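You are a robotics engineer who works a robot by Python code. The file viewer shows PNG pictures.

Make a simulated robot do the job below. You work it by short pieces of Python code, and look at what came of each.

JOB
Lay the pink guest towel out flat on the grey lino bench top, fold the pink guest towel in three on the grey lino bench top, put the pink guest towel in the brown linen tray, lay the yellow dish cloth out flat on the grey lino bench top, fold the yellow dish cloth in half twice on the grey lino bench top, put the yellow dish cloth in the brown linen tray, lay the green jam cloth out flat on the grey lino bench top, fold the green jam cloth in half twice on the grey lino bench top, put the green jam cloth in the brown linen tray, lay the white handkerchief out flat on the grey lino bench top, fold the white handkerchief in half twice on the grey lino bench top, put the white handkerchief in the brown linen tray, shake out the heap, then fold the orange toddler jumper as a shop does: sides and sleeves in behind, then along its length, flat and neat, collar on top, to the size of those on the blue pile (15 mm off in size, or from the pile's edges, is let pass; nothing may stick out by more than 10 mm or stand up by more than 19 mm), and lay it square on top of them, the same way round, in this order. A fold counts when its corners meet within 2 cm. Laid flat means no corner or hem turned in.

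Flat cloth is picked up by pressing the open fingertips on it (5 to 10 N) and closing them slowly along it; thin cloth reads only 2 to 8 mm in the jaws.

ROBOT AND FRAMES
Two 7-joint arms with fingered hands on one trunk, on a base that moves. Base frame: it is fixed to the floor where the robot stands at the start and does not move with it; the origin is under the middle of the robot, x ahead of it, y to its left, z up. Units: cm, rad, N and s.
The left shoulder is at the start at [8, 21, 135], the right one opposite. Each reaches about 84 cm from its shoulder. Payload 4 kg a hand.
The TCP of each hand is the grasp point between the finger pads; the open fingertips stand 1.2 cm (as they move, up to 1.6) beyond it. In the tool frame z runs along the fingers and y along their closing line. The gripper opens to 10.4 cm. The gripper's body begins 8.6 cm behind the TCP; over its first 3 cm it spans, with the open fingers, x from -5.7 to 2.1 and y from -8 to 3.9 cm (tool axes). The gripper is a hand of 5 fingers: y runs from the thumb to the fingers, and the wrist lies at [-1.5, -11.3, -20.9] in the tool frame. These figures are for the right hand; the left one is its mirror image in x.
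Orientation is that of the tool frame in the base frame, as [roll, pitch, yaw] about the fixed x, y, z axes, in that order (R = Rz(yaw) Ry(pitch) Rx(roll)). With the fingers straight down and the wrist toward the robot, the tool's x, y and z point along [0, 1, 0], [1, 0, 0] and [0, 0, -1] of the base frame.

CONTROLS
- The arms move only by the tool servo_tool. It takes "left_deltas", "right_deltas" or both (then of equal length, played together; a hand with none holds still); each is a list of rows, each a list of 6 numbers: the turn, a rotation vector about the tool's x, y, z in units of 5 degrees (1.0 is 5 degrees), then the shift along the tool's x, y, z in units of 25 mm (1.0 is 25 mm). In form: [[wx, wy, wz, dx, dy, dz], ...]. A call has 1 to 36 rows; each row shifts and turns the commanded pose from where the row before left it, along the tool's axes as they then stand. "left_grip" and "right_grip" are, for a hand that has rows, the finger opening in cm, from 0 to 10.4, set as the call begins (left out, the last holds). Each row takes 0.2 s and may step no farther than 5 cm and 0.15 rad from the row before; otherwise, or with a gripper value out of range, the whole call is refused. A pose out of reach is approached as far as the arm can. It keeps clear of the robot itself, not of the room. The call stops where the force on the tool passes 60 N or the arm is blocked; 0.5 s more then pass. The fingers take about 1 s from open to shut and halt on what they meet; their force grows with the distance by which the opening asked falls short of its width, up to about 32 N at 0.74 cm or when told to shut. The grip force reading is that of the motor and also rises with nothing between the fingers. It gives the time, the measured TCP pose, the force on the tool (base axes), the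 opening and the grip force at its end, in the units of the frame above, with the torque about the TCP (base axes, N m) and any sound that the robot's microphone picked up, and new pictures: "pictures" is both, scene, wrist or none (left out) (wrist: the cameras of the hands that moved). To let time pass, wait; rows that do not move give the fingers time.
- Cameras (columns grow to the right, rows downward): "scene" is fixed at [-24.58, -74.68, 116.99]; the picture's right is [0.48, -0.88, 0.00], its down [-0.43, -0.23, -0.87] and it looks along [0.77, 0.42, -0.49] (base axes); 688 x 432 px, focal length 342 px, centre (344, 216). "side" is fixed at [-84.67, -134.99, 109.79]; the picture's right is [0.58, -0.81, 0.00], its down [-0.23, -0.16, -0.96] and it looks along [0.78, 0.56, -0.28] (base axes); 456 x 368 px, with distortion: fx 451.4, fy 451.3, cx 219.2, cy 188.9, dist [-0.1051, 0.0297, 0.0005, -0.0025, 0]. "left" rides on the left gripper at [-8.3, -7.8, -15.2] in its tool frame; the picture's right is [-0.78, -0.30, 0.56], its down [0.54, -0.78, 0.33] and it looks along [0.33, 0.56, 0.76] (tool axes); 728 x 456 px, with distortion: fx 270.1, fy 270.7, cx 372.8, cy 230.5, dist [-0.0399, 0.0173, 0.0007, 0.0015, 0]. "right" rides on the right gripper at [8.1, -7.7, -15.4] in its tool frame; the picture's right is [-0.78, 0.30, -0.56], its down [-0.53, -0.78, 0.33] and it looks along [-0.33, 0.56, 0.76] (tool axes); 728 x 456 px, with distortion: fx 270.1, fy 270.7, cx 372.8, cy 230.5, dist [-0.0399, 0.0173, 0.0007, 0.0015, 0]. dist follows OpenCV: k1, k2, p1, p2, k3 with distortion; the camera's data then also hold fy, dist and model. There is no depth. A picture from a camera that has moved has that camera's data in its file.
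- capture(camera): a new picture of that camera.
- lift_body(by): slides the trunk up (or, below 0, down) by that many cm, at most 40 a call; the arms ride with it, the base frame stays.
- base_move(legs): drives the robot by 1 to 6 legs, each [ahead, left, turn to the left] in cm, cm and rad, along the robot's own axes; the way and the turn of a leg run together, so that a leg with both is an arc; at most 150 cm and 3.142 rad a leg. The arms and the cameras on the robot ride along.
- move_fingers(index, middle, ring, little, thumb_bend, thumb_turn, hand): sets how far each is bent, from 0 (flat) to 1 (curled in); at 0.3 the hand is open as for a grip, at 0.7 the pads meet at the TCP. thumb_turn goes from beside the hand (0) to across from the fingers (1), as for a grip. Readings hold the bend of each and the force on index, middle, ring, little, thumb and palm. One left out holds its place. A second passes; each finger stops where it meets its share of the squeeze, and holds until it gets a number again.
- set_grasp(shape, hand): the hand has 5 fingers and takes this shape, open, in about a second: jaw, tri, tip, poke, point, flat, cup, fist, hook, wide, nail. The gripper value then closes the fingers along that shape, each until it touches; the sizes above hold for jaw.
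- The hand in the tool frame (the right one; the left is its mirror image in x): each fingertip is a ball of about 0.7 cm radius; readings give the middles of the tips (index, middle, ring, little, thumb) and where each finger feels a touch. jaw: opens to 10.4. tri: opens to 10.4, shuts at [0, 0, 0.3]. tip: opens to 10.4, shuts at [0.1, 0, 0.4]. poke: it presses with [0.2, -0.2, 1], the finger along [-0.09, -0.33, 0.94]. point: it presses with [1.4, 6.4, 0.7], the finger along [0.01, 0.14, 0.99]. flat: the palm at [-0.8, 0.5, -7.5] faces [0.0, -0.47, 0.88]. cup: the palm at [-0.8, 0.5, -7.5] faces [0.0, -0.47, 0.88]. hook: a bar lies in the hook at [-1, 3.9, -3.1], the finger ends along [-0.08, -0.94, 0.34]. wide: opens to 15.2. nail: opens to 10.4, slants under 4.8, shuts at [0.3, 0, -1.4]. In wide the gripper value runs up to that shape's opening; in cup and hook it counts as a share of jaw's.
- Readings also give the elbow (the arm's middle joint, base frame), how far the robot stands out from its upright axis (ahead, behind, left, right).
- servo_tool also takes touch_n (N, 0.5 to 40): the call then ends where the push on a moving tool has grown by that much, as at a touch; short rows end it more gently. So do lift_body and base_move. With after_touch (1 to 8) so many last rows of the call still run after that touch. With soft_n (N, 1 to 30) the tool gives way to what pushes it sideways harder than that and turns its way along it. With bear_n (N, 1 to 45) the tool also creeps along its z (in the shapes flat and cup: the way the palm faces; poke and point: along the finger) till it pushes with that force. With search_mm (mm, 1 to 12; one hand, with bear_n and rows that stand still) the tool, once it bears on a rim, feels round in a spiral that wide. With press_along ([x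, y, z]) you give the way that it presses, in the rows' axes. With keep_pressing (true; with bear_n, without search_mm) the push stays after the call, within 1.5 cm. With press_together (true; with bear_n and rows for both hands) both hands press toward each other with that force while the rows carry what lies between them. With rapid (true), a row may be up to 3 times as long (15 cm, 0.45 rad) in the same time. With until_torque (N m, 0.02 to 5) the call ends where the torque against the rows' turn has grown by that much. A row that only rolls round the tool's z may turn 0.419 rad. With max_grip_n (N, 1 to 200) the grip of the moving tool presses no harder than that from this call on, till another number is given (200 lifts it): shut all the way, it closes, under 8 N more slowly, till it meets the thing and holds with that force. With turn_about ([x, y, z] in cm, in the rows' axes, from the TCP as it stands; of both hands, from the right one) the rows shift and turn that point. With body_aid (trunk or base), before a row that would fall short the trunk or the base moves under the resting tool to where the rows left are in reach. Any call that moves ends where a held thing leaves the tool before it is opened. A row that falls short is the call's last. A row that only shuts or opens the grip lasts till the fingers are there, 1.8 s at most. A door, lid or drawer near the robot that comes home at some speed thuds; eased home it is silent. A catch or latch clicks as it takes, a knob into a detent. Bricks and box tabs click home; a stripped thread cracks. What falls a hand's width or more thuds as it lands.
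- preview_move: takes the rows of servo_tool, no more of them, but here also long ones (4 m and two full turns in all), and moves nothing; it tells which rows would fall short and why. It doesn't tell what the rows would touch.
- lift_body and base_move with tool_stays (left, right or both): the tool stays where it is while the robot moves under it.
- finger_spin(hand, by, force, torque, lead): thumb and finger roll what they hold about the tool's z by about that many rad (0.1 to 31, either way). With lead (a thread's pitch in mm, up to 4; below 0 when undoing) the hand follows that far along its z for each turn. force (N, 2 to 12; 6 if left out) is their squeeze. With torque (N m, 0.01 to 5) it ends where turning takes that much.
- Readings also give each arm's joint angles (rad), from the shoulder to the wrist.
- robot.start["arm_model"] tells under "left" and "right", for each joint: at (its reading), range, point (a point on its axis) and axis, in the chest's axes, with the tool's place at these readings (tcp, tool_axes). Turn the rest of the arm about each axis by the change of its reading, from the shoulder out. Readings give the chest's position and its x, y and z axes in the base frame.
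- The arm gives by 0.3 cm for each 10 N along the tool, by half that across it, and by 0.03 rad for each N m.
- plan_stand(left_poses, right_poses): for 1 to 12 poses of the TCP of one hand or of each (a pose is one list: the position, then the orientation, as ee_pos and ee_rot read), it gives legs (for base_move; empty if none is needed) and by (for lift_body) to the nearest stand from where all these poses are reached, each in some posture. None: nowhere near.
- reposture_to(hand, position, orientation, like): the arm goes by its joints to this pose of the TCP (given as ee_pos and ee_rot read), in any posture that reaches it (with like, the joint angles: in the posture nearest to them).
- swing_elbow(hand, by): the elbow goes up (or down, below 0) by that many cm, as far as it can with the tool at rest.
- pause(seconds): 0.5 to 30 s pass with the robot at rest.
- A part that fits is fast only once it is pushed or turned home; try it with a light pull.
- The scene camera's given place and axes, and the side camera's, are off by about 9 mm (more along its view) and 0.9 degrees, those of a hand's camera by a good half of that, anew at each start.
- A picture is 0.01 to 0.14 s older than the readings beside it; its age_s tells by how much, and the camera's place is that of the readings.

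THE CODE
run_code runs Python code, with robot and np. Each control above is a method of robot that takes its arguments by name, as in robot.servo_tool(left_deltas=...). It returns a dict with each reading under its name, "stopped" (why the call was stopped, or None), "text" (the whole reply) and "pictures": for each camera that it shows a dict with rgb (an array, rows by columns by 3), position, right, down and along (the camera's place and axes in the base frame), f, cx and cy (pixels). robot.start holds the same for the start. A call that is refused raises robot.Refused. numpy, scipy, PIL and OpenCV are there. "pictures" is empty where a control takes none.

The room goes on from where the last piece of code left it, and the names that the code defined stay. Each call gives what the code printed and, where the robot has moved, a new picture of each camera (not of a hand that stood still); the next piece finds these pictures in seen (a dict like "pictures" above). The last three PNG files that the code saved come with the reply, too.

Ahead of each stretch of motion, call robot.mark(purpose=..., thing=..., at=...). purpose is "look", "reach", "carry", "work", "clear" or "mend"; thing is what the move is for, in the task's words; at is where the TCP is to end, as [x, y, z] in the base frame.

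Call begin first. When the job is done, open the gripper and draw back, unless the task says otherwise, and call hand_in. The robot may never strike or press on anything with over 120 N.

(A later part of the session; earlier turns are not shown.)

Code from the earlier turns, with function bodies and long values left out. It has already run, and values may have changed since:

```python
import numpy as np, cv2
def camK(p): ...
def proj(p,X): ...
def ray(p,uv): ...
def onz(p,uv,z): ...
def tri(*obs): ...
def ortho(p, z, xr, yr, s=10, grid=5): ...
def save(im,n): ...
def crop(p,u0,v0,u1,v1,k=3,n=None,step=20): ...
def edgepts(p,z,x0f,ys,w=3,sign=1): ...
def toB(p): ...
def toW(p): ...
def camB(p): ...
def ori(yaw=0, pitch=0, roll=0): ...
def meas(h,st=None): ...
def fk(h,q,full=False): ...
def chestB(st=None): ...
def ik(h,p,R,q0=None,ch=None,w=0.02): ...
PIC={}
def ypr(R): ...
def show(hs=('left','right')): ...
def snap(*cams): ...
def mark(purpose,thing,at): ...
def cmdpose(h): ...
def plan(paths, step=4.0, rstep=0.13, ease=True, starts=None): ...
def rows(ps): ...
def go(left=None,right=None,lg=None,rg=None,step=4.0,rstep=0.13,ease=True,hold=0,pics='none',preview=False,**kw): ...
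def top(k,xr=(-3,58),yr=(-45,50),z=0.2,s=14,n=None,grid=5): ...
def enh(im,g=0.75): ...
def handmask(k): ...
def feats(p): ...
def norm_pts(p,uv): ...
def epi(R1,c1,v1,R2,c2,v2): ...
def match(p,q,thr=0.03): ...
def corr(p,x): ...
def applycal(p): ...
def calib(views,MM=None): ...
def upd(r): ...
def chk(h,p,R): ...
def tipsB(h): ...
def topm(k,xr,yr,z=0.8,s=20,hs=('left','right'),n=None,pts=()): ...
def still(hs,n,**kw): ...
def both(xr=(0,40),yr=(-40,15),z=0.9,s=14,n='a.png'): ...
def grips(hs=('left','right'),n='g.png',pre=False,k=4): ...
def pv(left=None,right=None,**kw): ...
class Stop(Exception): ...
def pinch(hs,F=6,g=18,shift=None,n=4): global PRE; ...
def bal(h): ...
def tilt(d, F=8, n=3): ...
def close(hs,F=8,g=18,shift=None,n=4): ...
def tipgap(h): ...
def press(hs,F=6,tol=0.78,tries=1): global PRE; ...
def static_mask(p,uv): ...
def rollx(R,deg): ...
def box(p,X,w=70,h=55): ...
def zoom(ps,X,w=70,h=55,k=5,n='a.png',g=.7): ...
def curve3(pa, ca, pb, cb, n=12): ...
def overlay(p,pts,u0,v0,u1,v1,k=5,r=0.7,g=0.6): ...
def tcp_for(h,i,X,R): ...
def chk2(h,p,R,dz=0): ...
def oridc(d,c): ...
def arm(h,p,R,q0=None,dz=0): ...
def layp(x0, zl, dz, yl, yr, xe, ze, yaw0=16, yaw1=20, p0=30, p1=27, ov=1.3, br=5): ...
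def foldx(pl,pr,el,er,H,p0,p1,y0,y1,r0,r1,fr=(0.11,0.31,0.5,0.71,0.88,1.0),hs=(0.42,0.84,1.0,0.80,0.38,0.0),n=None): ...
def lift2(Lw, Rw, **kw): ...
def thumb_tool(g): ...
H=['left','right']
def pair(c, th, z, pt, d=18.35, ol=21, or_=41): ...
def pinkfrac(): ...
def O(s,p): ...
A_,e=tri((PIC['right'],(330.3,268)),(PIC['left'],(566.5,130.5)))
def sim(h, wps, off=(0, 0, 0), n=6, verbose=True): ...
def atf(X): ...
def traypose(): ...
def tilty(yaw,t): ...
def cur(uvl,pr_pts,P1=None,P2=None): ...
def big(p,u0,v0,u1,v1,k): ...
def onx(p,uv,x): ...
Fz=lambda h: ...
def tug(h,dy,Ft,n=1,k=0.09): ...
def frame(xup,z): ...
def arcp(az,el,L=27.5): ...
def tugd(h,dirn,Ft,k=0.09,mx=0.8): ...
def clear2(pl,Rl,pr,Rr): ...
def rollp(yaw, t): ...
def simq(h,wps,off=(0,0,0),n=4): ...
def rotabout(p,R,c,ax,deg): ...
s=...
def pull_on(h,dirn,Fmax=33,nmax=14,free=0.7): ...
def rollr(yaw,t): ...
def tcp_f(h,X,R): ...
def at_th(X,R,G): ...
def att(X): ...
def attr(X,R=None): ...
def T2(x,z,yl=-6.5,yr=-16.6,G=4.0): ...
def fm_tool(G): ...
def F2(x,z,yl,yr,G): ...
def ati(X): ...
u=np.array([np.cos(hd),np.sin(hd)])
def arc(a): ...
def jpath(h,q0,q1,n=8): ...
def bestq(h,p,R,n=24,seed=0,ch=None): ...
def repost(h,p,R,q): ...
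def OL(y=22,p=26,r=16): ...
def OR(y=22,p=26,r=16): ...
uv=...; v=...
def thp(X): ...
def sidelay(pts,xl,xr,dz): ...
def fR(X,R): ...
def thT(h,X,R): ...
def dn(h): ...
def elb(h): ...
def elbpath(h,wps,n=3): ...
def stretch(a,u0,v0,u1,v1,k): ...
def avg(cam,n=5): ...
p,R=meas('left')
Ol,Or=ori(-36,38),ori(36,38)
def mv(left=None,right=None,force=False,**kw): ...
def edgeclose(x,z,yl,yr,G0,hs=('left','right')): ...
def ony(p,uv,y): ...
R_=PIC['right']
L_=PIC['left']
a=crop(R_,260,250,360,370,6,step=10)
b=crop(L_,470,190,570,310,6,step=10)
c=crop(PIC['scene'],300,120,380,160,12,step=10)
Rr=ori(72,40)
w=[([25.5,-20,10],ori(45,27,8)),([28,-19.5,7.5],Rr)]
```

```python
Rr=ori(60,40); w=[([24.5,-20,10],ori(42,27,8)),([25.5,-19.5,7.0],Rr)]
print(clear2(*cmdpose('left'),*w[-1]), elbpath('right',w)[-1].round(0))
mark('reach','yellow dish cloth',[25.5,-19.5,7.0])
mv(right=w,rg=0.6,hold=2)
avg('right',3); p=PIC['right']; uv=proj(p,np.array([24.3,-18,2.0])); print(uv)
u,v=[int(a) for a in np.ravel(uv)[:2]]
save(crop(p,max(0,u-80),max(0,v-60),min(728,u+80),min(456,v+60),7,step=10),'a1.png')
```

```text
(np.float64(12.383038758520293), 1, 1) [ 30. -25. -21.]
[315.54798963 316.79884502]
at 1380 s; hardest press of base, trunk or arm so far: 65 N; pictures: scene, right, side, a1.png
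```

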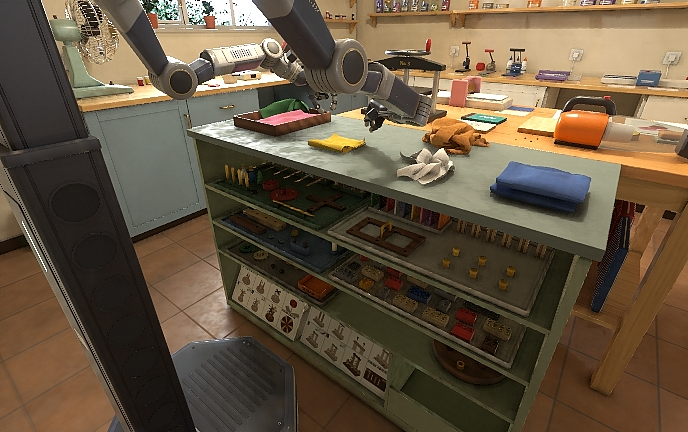

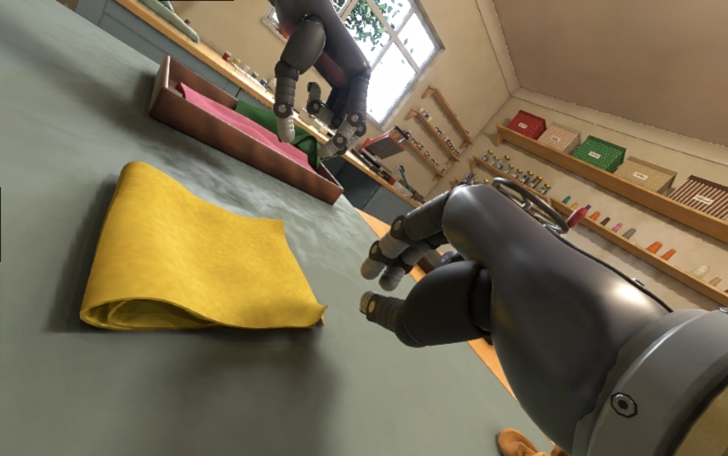

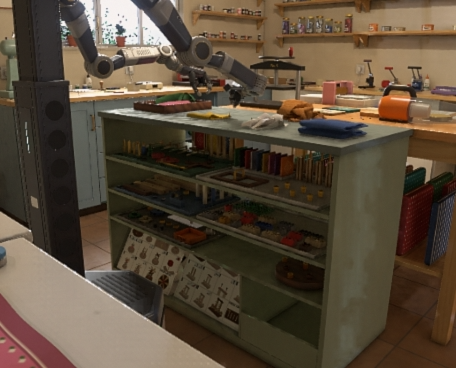

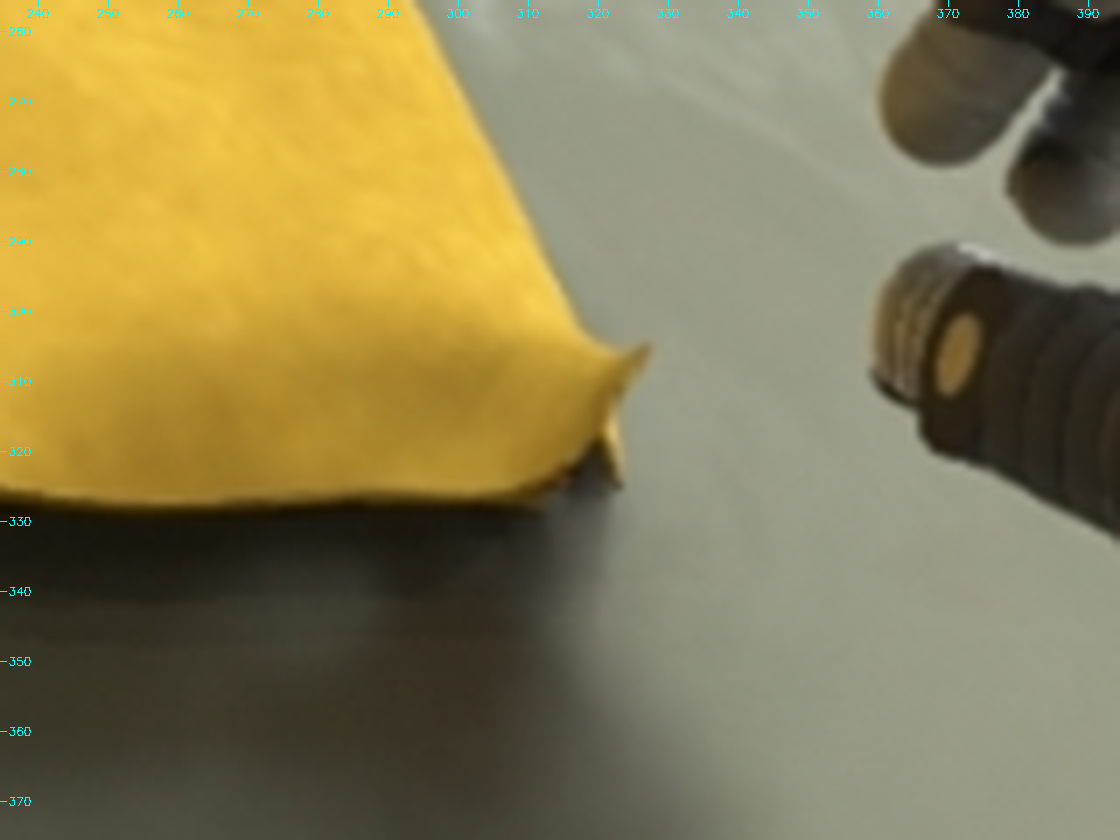

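```python
p=PIC['right']
print('B',tri((p,(327,304.5)),(L_,(515,218)),(R_,(340,316))))
for z in (0.7,1.0,1.4,1.8): print(z,"B'",onz(p,(323,325),z).round(2),'A',onz(p,(311.5,327.5),z).round(2),'arch',onz(p,(321,316),z+1).round(2))
print(ray(p,(323,325)))
save(crop(p,60,270,340,350,6,step=20),'a1.png')
both((15,32),(-25,-8),z=0.9,s=40,n='b1.png')
```

```text
B (array([ 24.40406878, -17.95396398,   3.29665024]), [0.05, 0.03, 0.05])
0.7 B' [ 26.21 -17.63   0.7 ] A [ 24.9  -17.89   0.7 ] arch [ 25.25 -17.62   1.7 ]
1.0 B' [ 25.85 -17.88   1.  ] A [ 24.57 -18.14   1.  ] arch [ 24.88 -17.9    2.  ]
1.4 B' [ 25.37 -18.22   1.4 ] A [ 24.13 -18.47   1.4 ] arch [ 24.4  -18.27   2.4 ]
1.8 B' [ 24.89 -18.56   1.8 ] A [ 23.69 -18.8    1.8 ] arch [ 23.91 -18.63   2.8 ]
(array([ 10.52571433, -28.72031058,  13.77316605]), array([ 0.674965  ,  0.47731629, -0.56266456]))
at 1380 s; hardest press of base, trunk or arm so far: 65 N; pictures: a1.png, b1.png
```

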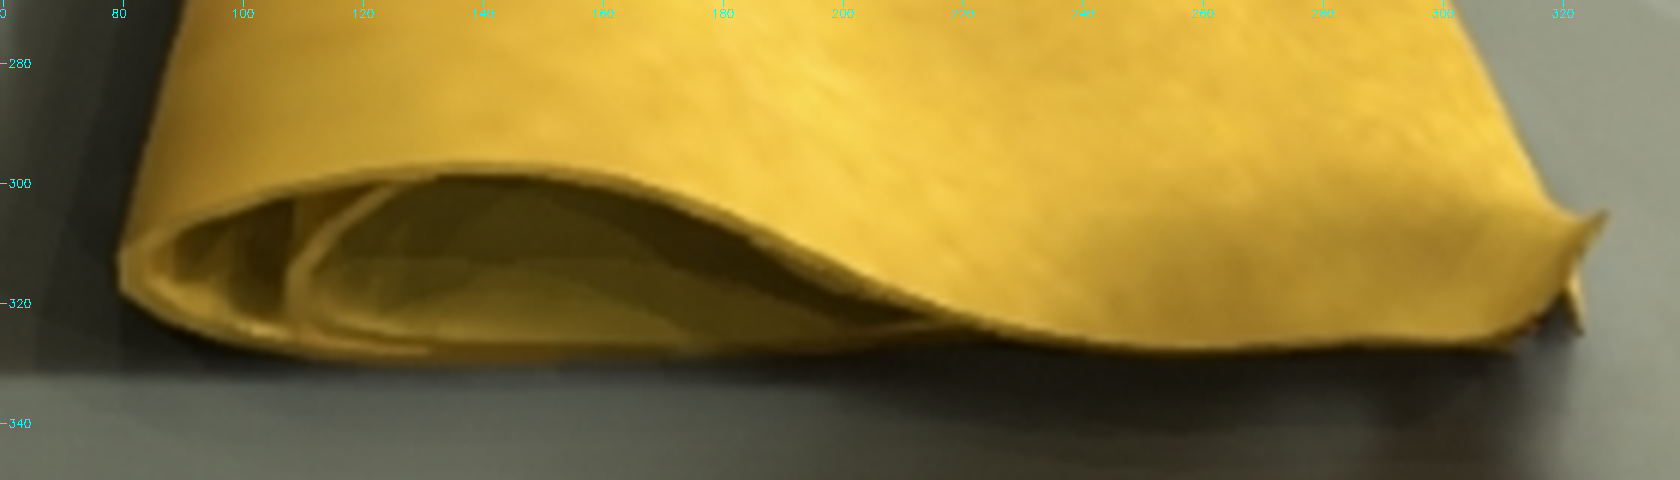

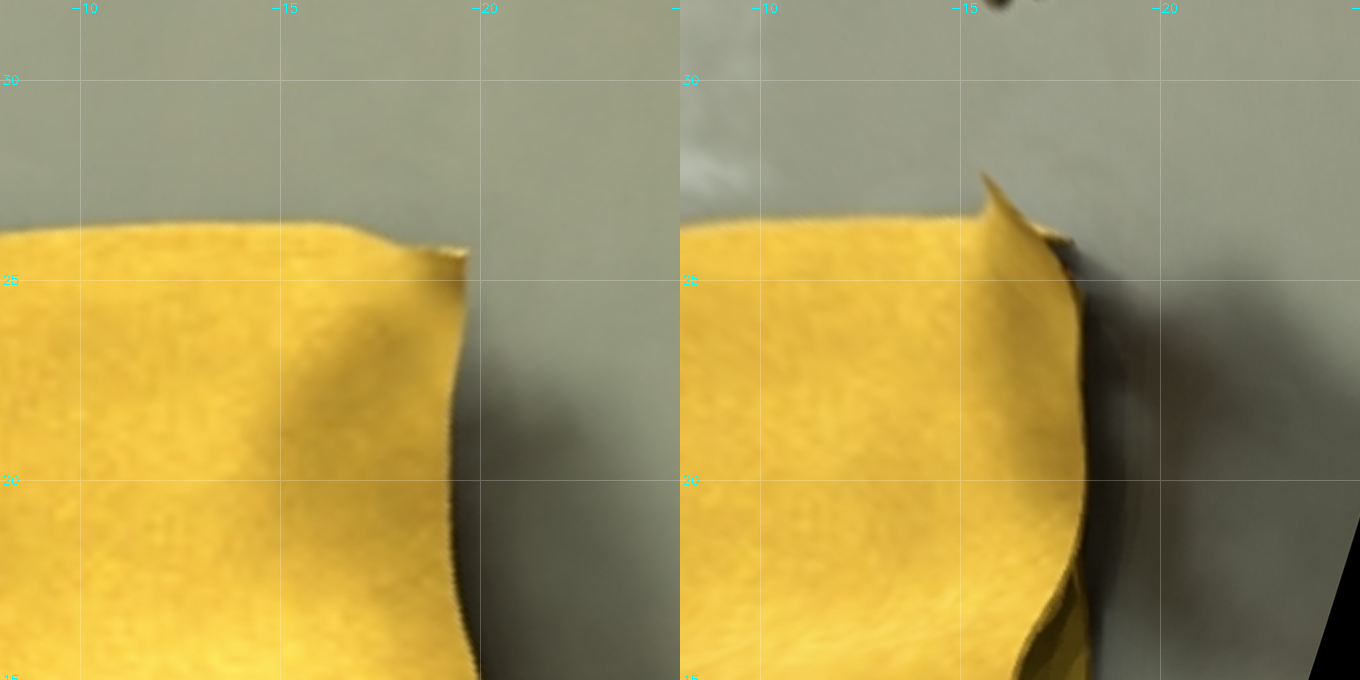

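```python
p=PIC['right']
for uv in [(80,313),(100,302),(140,297),(180,305),(220,321),(260,327),(108,315),(140,329)]: print(uv,ony(p,uv,-18.5).round(2))
for uv in [(125,166),(137,161),(160,168),(200,197),(240,215),(282,220)]: print('L',uv,ony(p,uv,-5.0).round(2))
print(cmdpose('left')[0],chestB())
```

```text
(80, 313) [ 12.04 -18.5    2.13]
(100, 302) [ 12.42 -18.5    2.77]
(140, 297) [ 13.54 -18.5    3.19]
(180, 305) [ 15.16 -18.5    2.87]
(220, 321) [ 17.45 -18.5    1.86]
(260, 327) [ 20.04 -18.5    1.43]
(108, 315) [ 12.86 -18.5    2.05]
(140, 329) [ 14.19 -18.5    1.2 ]
L (125, 166) [12.48 -5.    2.05]
L (137, 161) [12.94 -5.    2.75]
L (160, 168) [14.32 -5.    2.87]
L (200, 197) [17.73 -5.    1.61]
L (240, 215) [21.57 -5.    1.15]
L (282, 220) [25.75 -5.    2.14]
[23.97995401 -3.08112091 10.78      ] (array([-41.11944894, -10.69009825,  48.21      ]), array([[ 1.00000358, -0.00173532,  0.00152741],
       [ 0.00173532,  1.00000358, -0.00008378],
       [-0.0015    ,  0.0001    ,  1.        ]]))
at 1380 s; hardest press of base, trunk or arm so far: 65 N; pictures: none, as the robot has not moved
```

```python
Rr=ori(85,0); w=[([20,-15,9],ori(75,15)),([15.2,-11.9,6.0],Rr)]
Lw=[([22,3,11],ori(-30,20,-10))]
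print(clear2(*Lw[-1],*w[-1]), elbpath('right',w)[-1].round(0))
mark('work','yellow dish cloth',[13.9,-11.9,3.6])
mv(left=Lw,right=w,rg=7.0)
snap('left'); L0=PIC['left']
mv(right=[([15.2,-11.9,3.6],Rr)],step=1.0,hold=1)
print(tipsB('right').round(1)); snap('left'); L1=PIC['left']
mv(right=[([13.9,-11.9,3.6],Rr)],step=0.45,hold=2,ease=False)
snap('left','right'); show(['right'])
save(np.hstack([top(q,(8,30),(-23,0),z=1.1,s=26) for q in (L0,L1,PIC['left'])]),'a1.png')
```

```text
(np.float64(8.189965518972553), 0, 2) [ 29. -23. -22.]
[[ 14.7  -7.7   3.2]
 [ 16.4  -7.8   3.1]
 [ 17.6 -12.8   9.1]
 [ 18.9 -13.2   9.8]
 [ 14.8 -16.3   3.4]]
right p [ 13.67 -11.65   3.51] ypr [84.8  0.4 -0.2] F [-0.2 -0.3 -0.5] gap 7.06 gf 0.1 ff [0.0, 0.1, 0.1, 0.1, 0.1, 0.0] elb [-14. -34.  26.]
at 1385 s; hardest press of base, trunk or arm so far: 65 N; pictures: scene, right, left, side, a1.png
```

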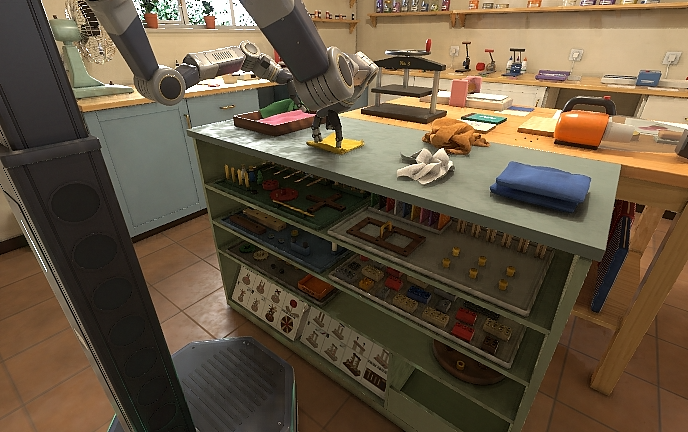

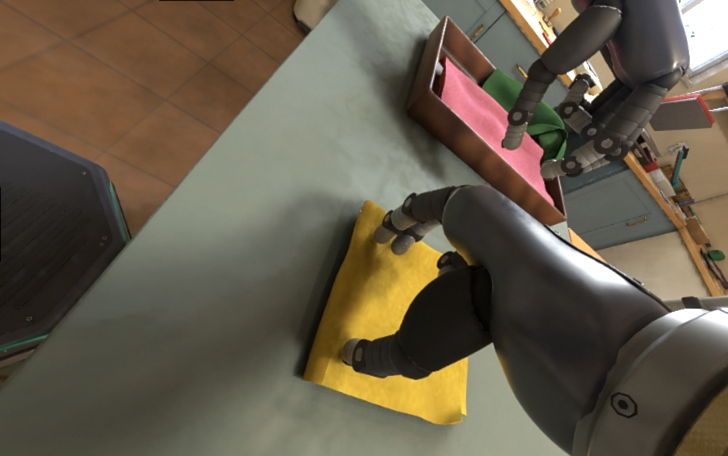

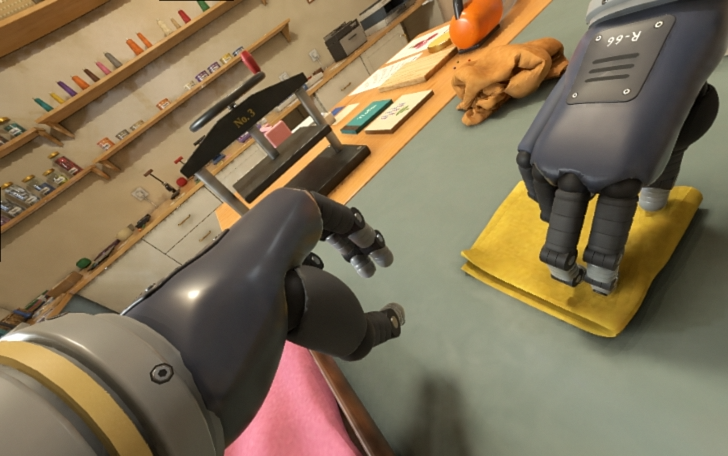

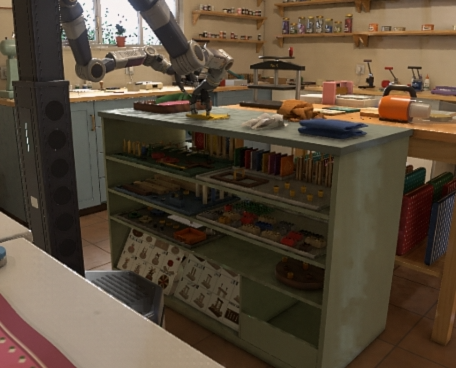

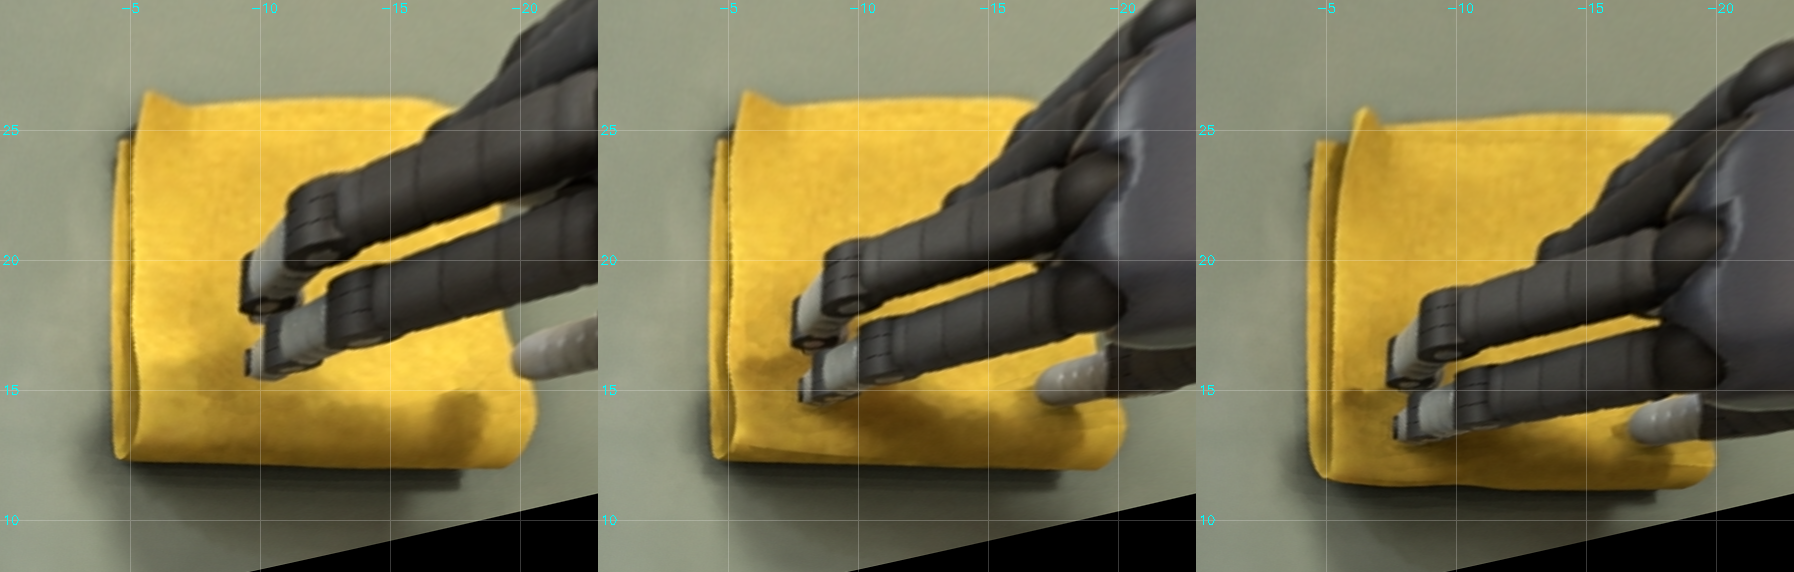

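```python
mv(right=[([13.35,-11.9,3.5],Rr)],step=0.3,hold=2,ease=False)
snap('left','right')
a=crop(PIC['left'],440,220,560,320,7,step=10); b=crop(PIC['right'],400,356,520,456,7,step=10)
save(np.hstack([a,b]),'a1.png'); both((8,30),(-23,0),z=1.1,s=26,n='b1.png')
```

```text
at 1386 s; hardest press of base, trunk or arm so far: 65 N; pictures: scene, right, side, a1.png, b1.png
```

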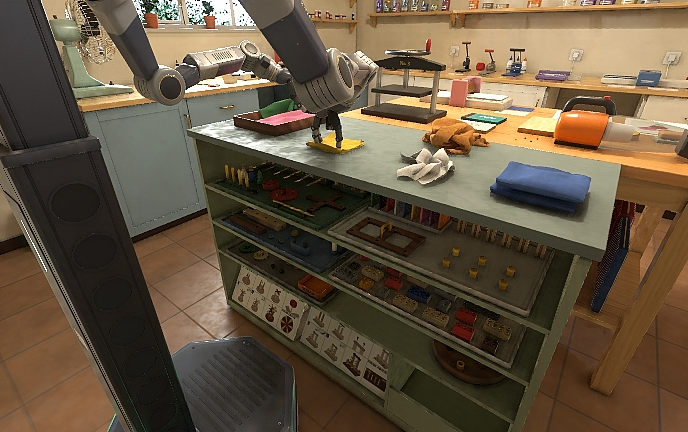

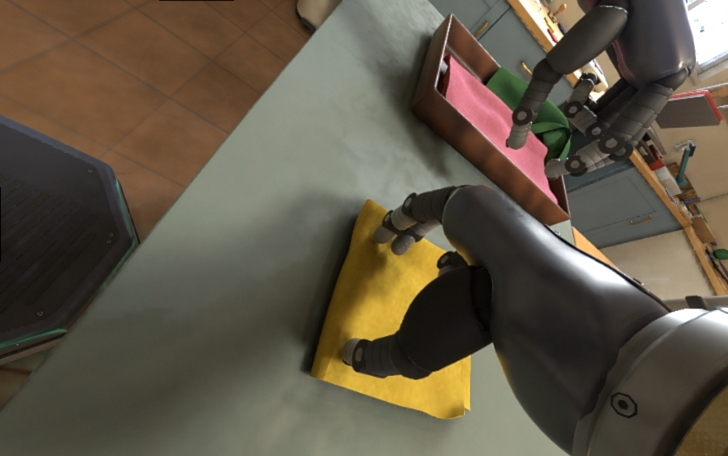

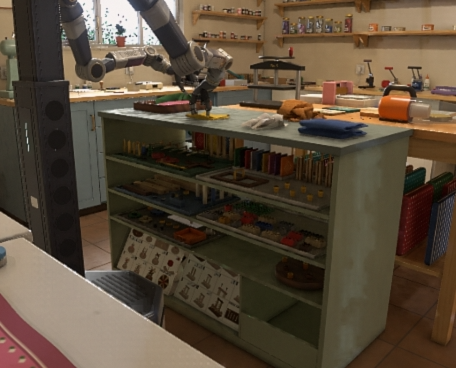

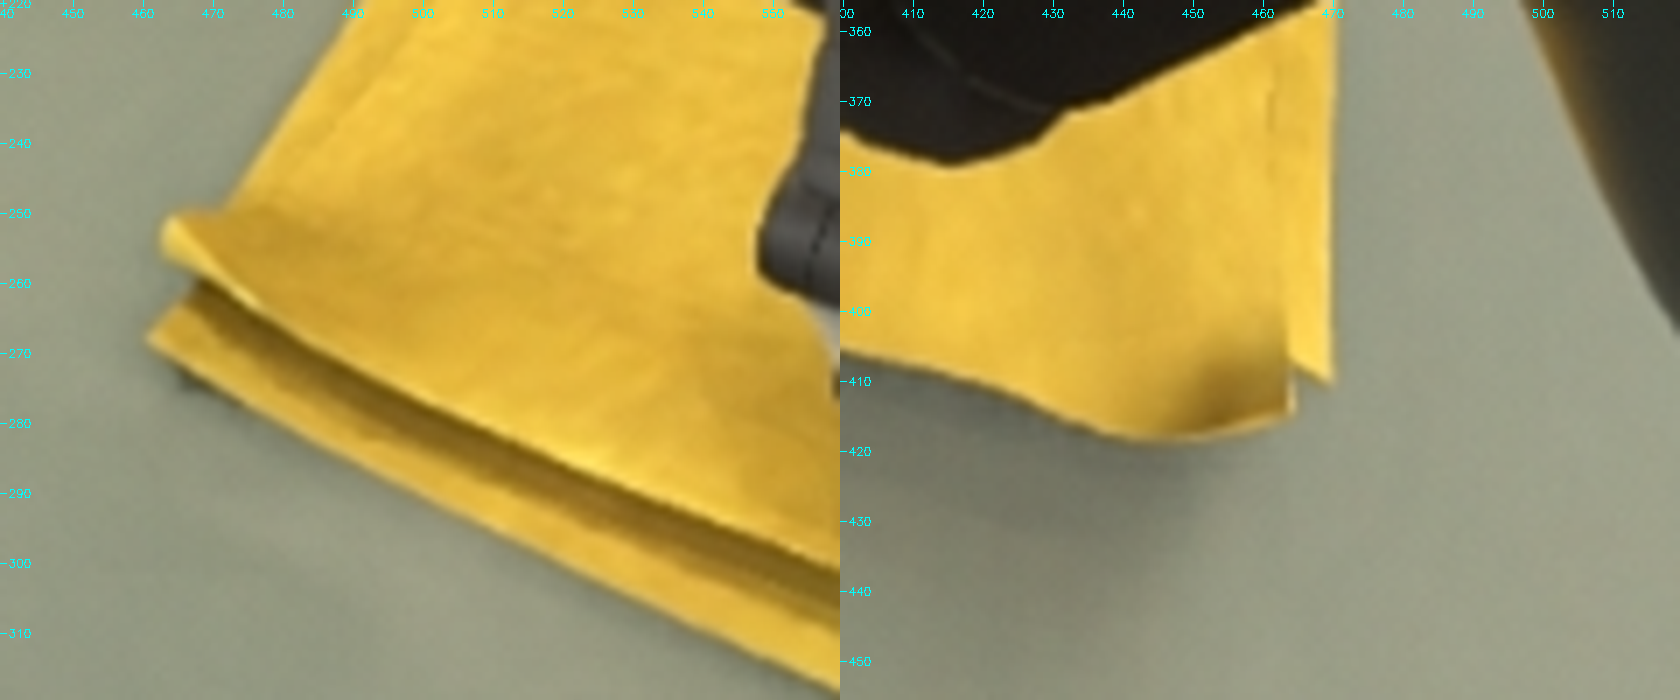

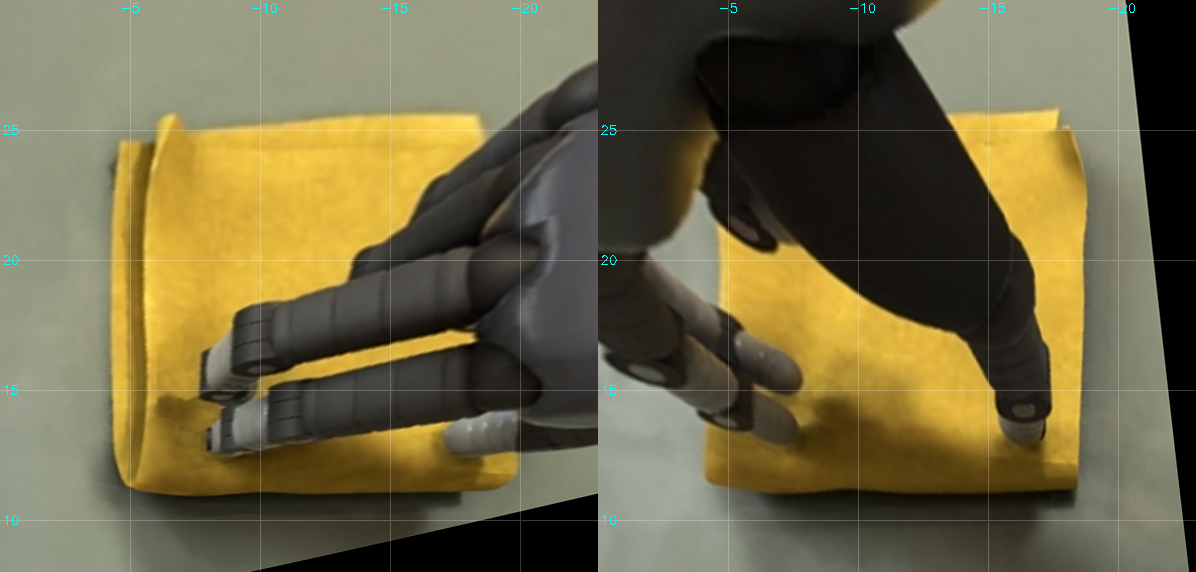

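```python
mark('work','yellow dish cloth',[21,-15,7])
mv(right=[([13.35,-11.9,5.5],Rr),([19,-17,8.5],ori(70,25))],step=2.0,hold=3,rg=5)
snap('left','right')
a=crop(PIC['left'],440,170,580,320,5,step=10); p=PIC['right']; u,v=[int(t) for t in proj(p,np.array([24.5,-18,1.5]))]; print(u,v)
save(a,'a1.png'); both((8,30),(-23,0),z=1.1,s=26,n='b1.png')
```

```text
377 348
at 1388 s; hardest press of base, trunk or arm so far: 65 N; pictures: scene, right, side, a1.png, b1.png
```

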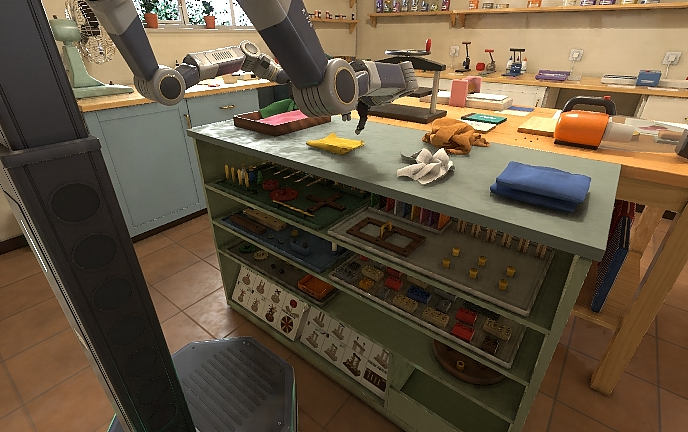

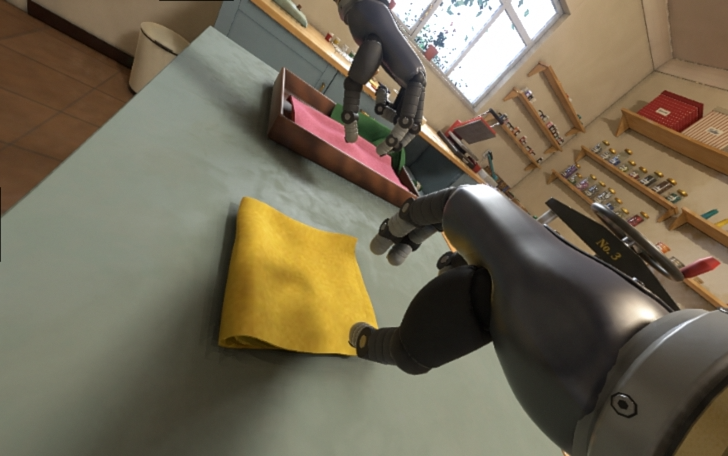

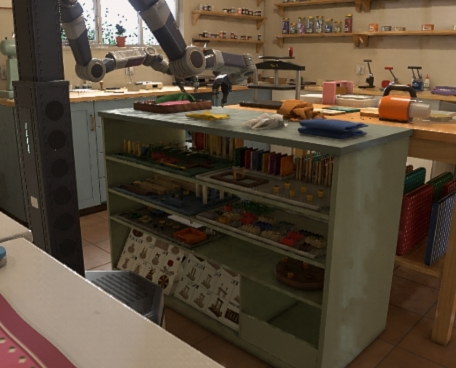

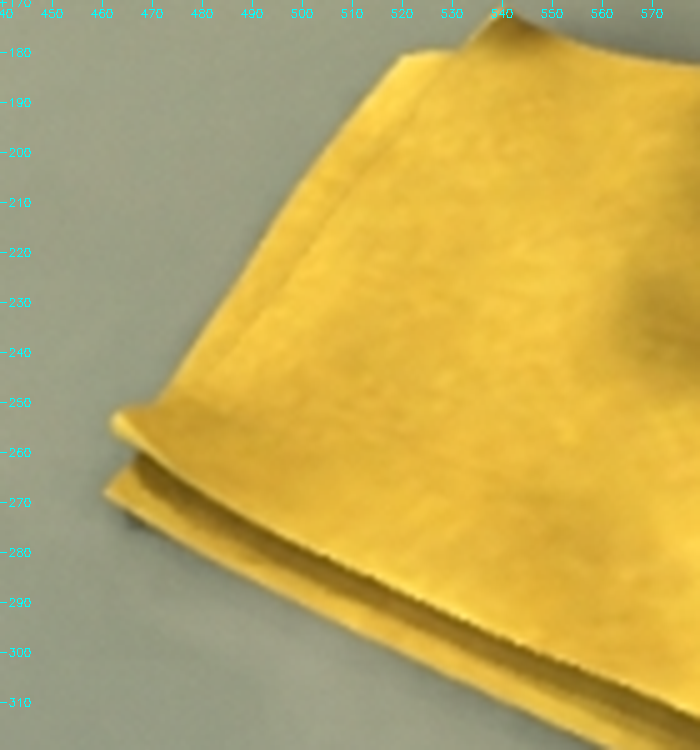

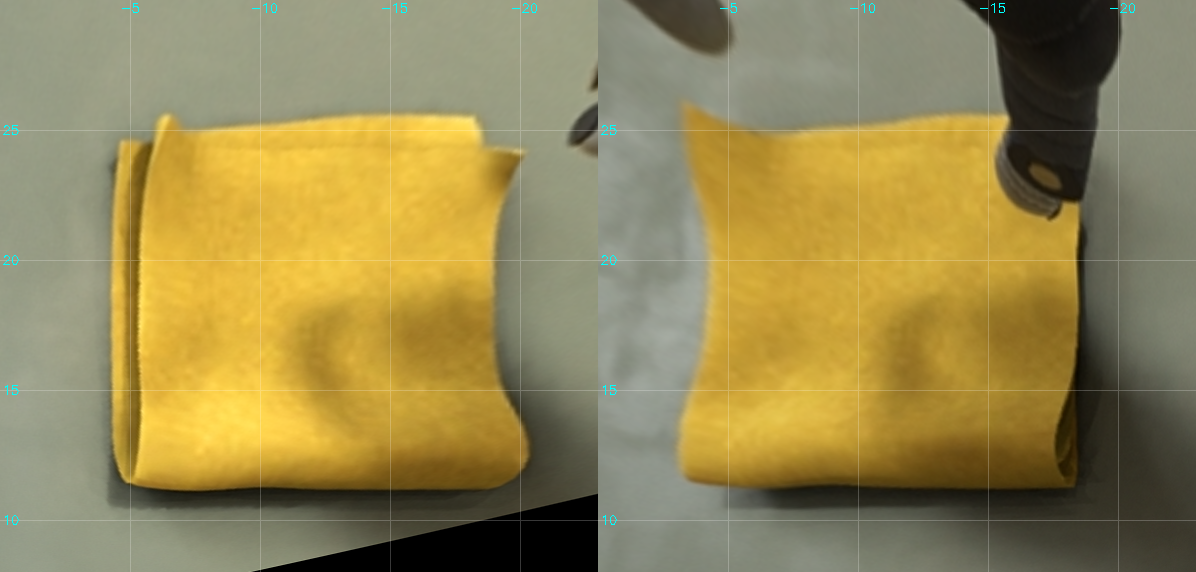

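```python
Rr=ori(45,0); Rl=ori(-45,0)
Rw=[([21.5,-16.3,5.5],Rr)]; Lw=[([22,-6.6,5.5],Rl)]
print(clear2(*Lw[-1],*Rw[-1]))
mark('work','yellow dish cloth',[23.8,-18,2.6])
mv(left=Lw,right=Rw,lg=0.3,rg=0.3,step=3)
mv(left=[([22.4,-6.3,3.7],Rl),([23.9,-5.3,2.9],Rl)],right=[([22.0,-16.6,3.5],Rr),([23.7,-17.9,2.9],Rr)],step=0.9)
still(H,10,bear_n=5); show(H)
mv(left=[([24.1,-5.1,4.5],Rl),([23,0,10],ori(-35,20))],right=[([24,-18.1,4.5],Rr),([25,-21,8],ori(55,30))],step=2.5,hold=3)
snap('left','right')
both((8,30),(-23,0),z=1.1,s=26,n='b1.png')
```

```text
(np.float64(0.376494437855742), 1, 1)
left p [23.91 -5.45  2.43] ypr [-44.7   0.3   0. ] F [-0.9  0.4  4.2] gap 0.35 gf 0.0 ff [0.0, 0.1, 0.0, 0.0, 0.0, 0.1] elb [-12.  11.  27.]
right p [ 23.81 -17.82   2.58] ypr [44.9  0.3  0.5] F [0.  0.  5.7] gap 0.14 gf 0.0 ff [0.0, 0.1, 0.1, 0.0, 0.0, 0.1] elb [-12. -34.  26.]
at 1396 s; hardest press of base, trunk or arm so far: 65 N; pictures: scene, right, left, side, b1.png
```

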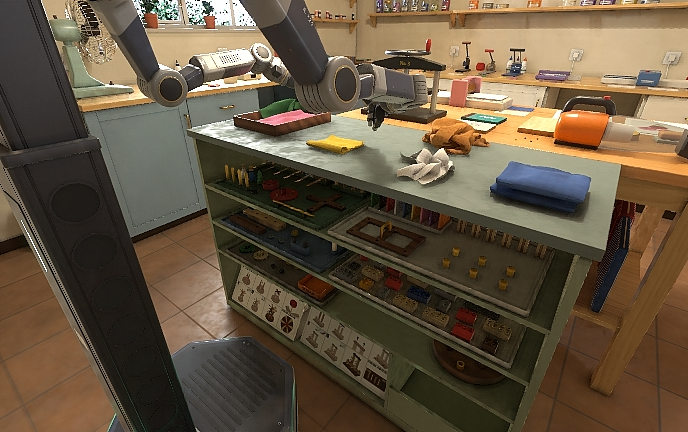

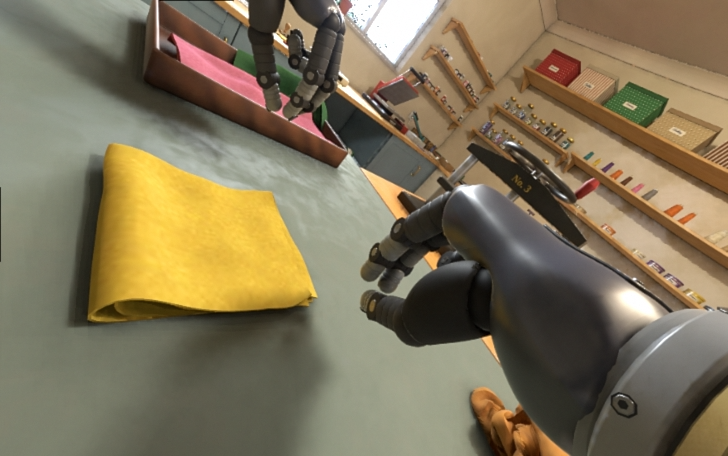

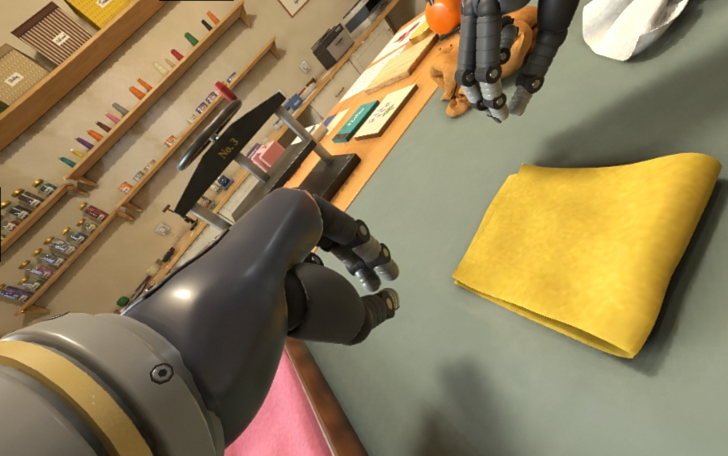

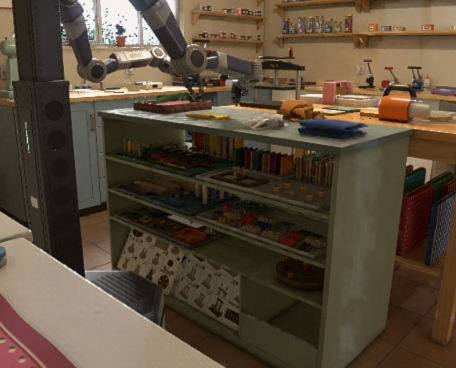

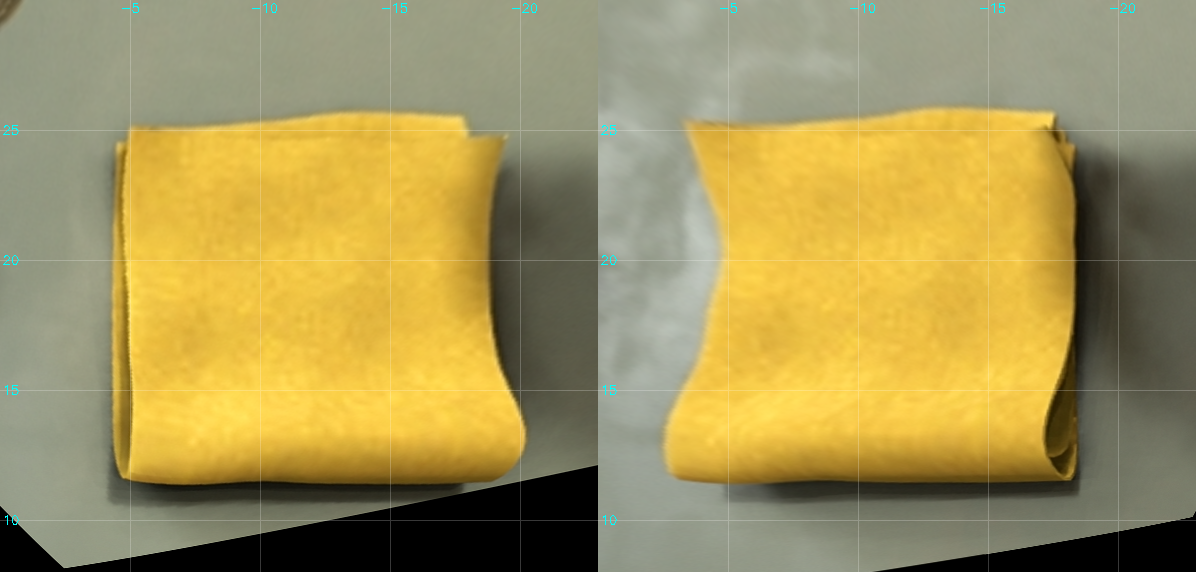

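```python
def slide(h,p1,yaw0,yaw1,F=4,n=6,other=None,step=1.6,rstep=0.1):
    p0=cmdpose(h)[0]; w=[(np.array([p0[0]+(p1[0]-p0[0])*k/n,p0[1]+(p1[1]-p0[1])*k/n,p0[2]]),ori(yaw0+(yaw1-yaw0)*k/n,0)) for k in range(1,n+1)]
    return mv(**{h:w},step=step,rstep=rstep,bear_n=F)
Rr=ori(85,0); Lw=[([16,9,12],ori(-36,30))]
w=[([21,-13,6.5],ori(78,8)),([19.8,-10.4,3.2],Rr)]
print(clear2(*Lw[-1],*w[-1]),clear2(*Lw[-1],[5.35,-13,2.5],ori(-5,0)),clear2(*Lw[-1],[12.5,-11.7,2.5],ori(40,0)))
print(elbpath('right',w+[([12.5,-11.7,2.5],ori(40,0)),([5.35,-13,2.5],ori(-5,0))])[-1].round(0))
mark('carry','yellow dish cloth',[5.35,-13,2.5])
mv(left=Lw,right=w,rg=6.6,lg=5.4,step=3)
still(['right'],4,bear_n=4); print(bal('right'))
slide('right',[5.35,-13.0],85,-5)
show(['right']); snap('left','right')
both((-8,16),(-23,0),z=1.1,s=26,n='b1.png')
```

```text
(np.float64(13.120896669165102), 0, 1) (np.float64(9.197237064585941), 9, 9) (np.float64(15.269976297338964), 0, 1)
[ 12. -21. -30.]
(2.2, 0.64, 1.1)
right p [  5.26 -12.89   2.57] ypr [-4.8  0.3  0.2] F [2.2 0.6 3.3] gap 6.59 gf 0.0 ff [0.1, 0.0, 0.0, 0.1, 0.0, 0.0] elb [-29. -32.  18.]
at 1402 s; hardest press of base, trunk or arm so far: 65 N; pictures: scene, right, left, side, b1.png
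```

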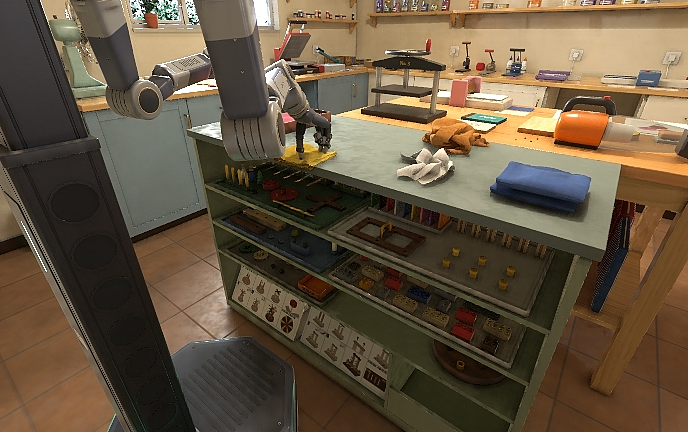

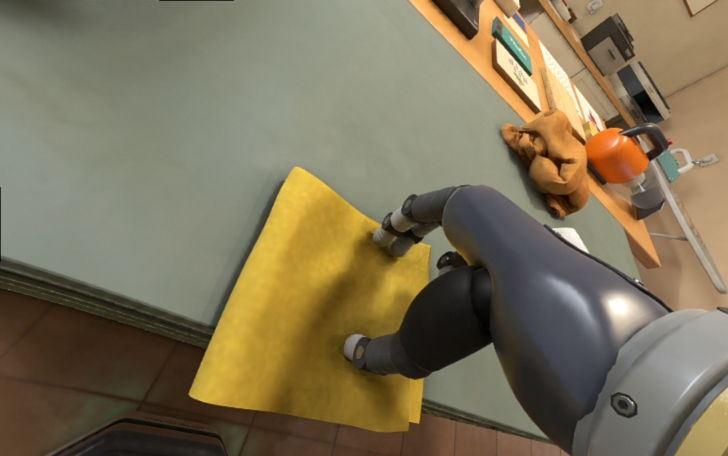

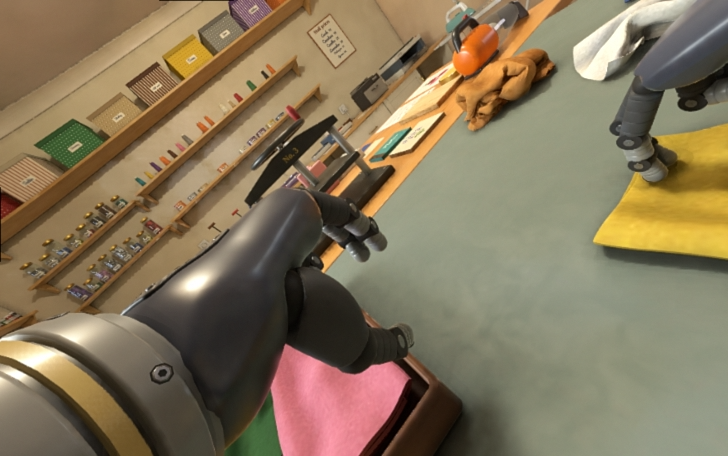

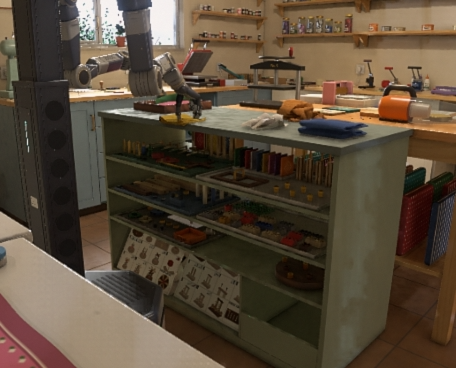

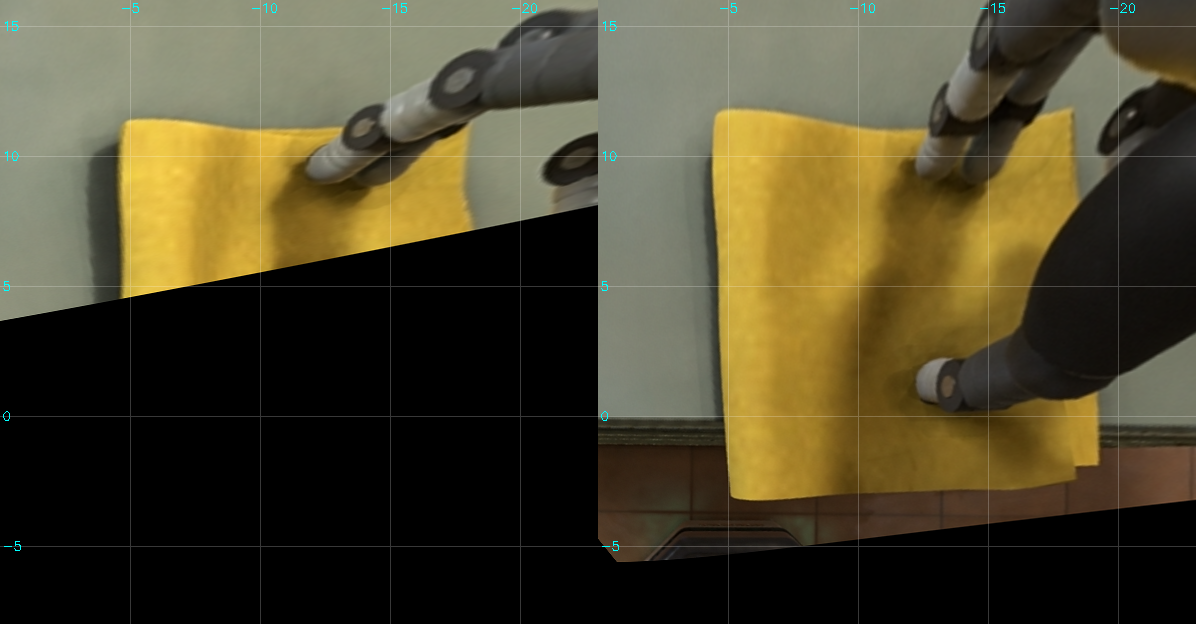

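```python
yl,yr,G=-6.6,-16.6,5.4
mark('reach','yellow dish cloth',[0,-11.6,1.5])
a0,b0=T2(-5.8,1.8,yl,yr,G); a1,b1=T2(-4.8,-1.4,yl,yr,G); a2,b2=T2(-1.3,-1.4,yl,yr,G)
pr,Rr=cmdpose('right')
Rw=[(pr+[-0.3,0,2.5],Rr),([1,-15.5,7],ori(20,22)),b0]; Lw=[([9,3,11],Ol),([1,-4,8],Ol),a0]
print([round(clear2(*l,*r)[0],1) for l,r in zip(Lw+[a1,a2],Rw+[b1,b2])])
mv(left=Lw,right=Rw,lg=G,rg=G,step=3)
snap('left','right'); A_=np.vstack([PIC['left']['rgb'],PIC['right']['rgb']])
save(A_,'a1.png')
```

```text
[np.float64(5.3), np.float64(5.1), np.float64(2.3), np.float64(2.3), np.float64(2.3)]
left elbow rel. chest [ -8.  15. -25.]
Traceback (most recent call last):
  File "code474", line 7, in <module>
    mv(left=Lw,right=Rw,lg=G,rg=G,step=3)
    ~~^^^^^^^^^^^^^^^^^^^^^^^^^^^^^^^^^^^
  File "code452", line 5, in mv
    if d.min()<15.8: print(h,'elbow rel. chest',E[d.argmin()].round(0)); raise Stop('elbow near trunk')
                                                                         ^^^^^^^^^^^^^^^^^^^^^^^^^^^^^^
Stop: elbow near trunk
at 1402 s; hardest press of base, trunk or arm so far: 65 N; pictures: none, as the robot has not moved
```

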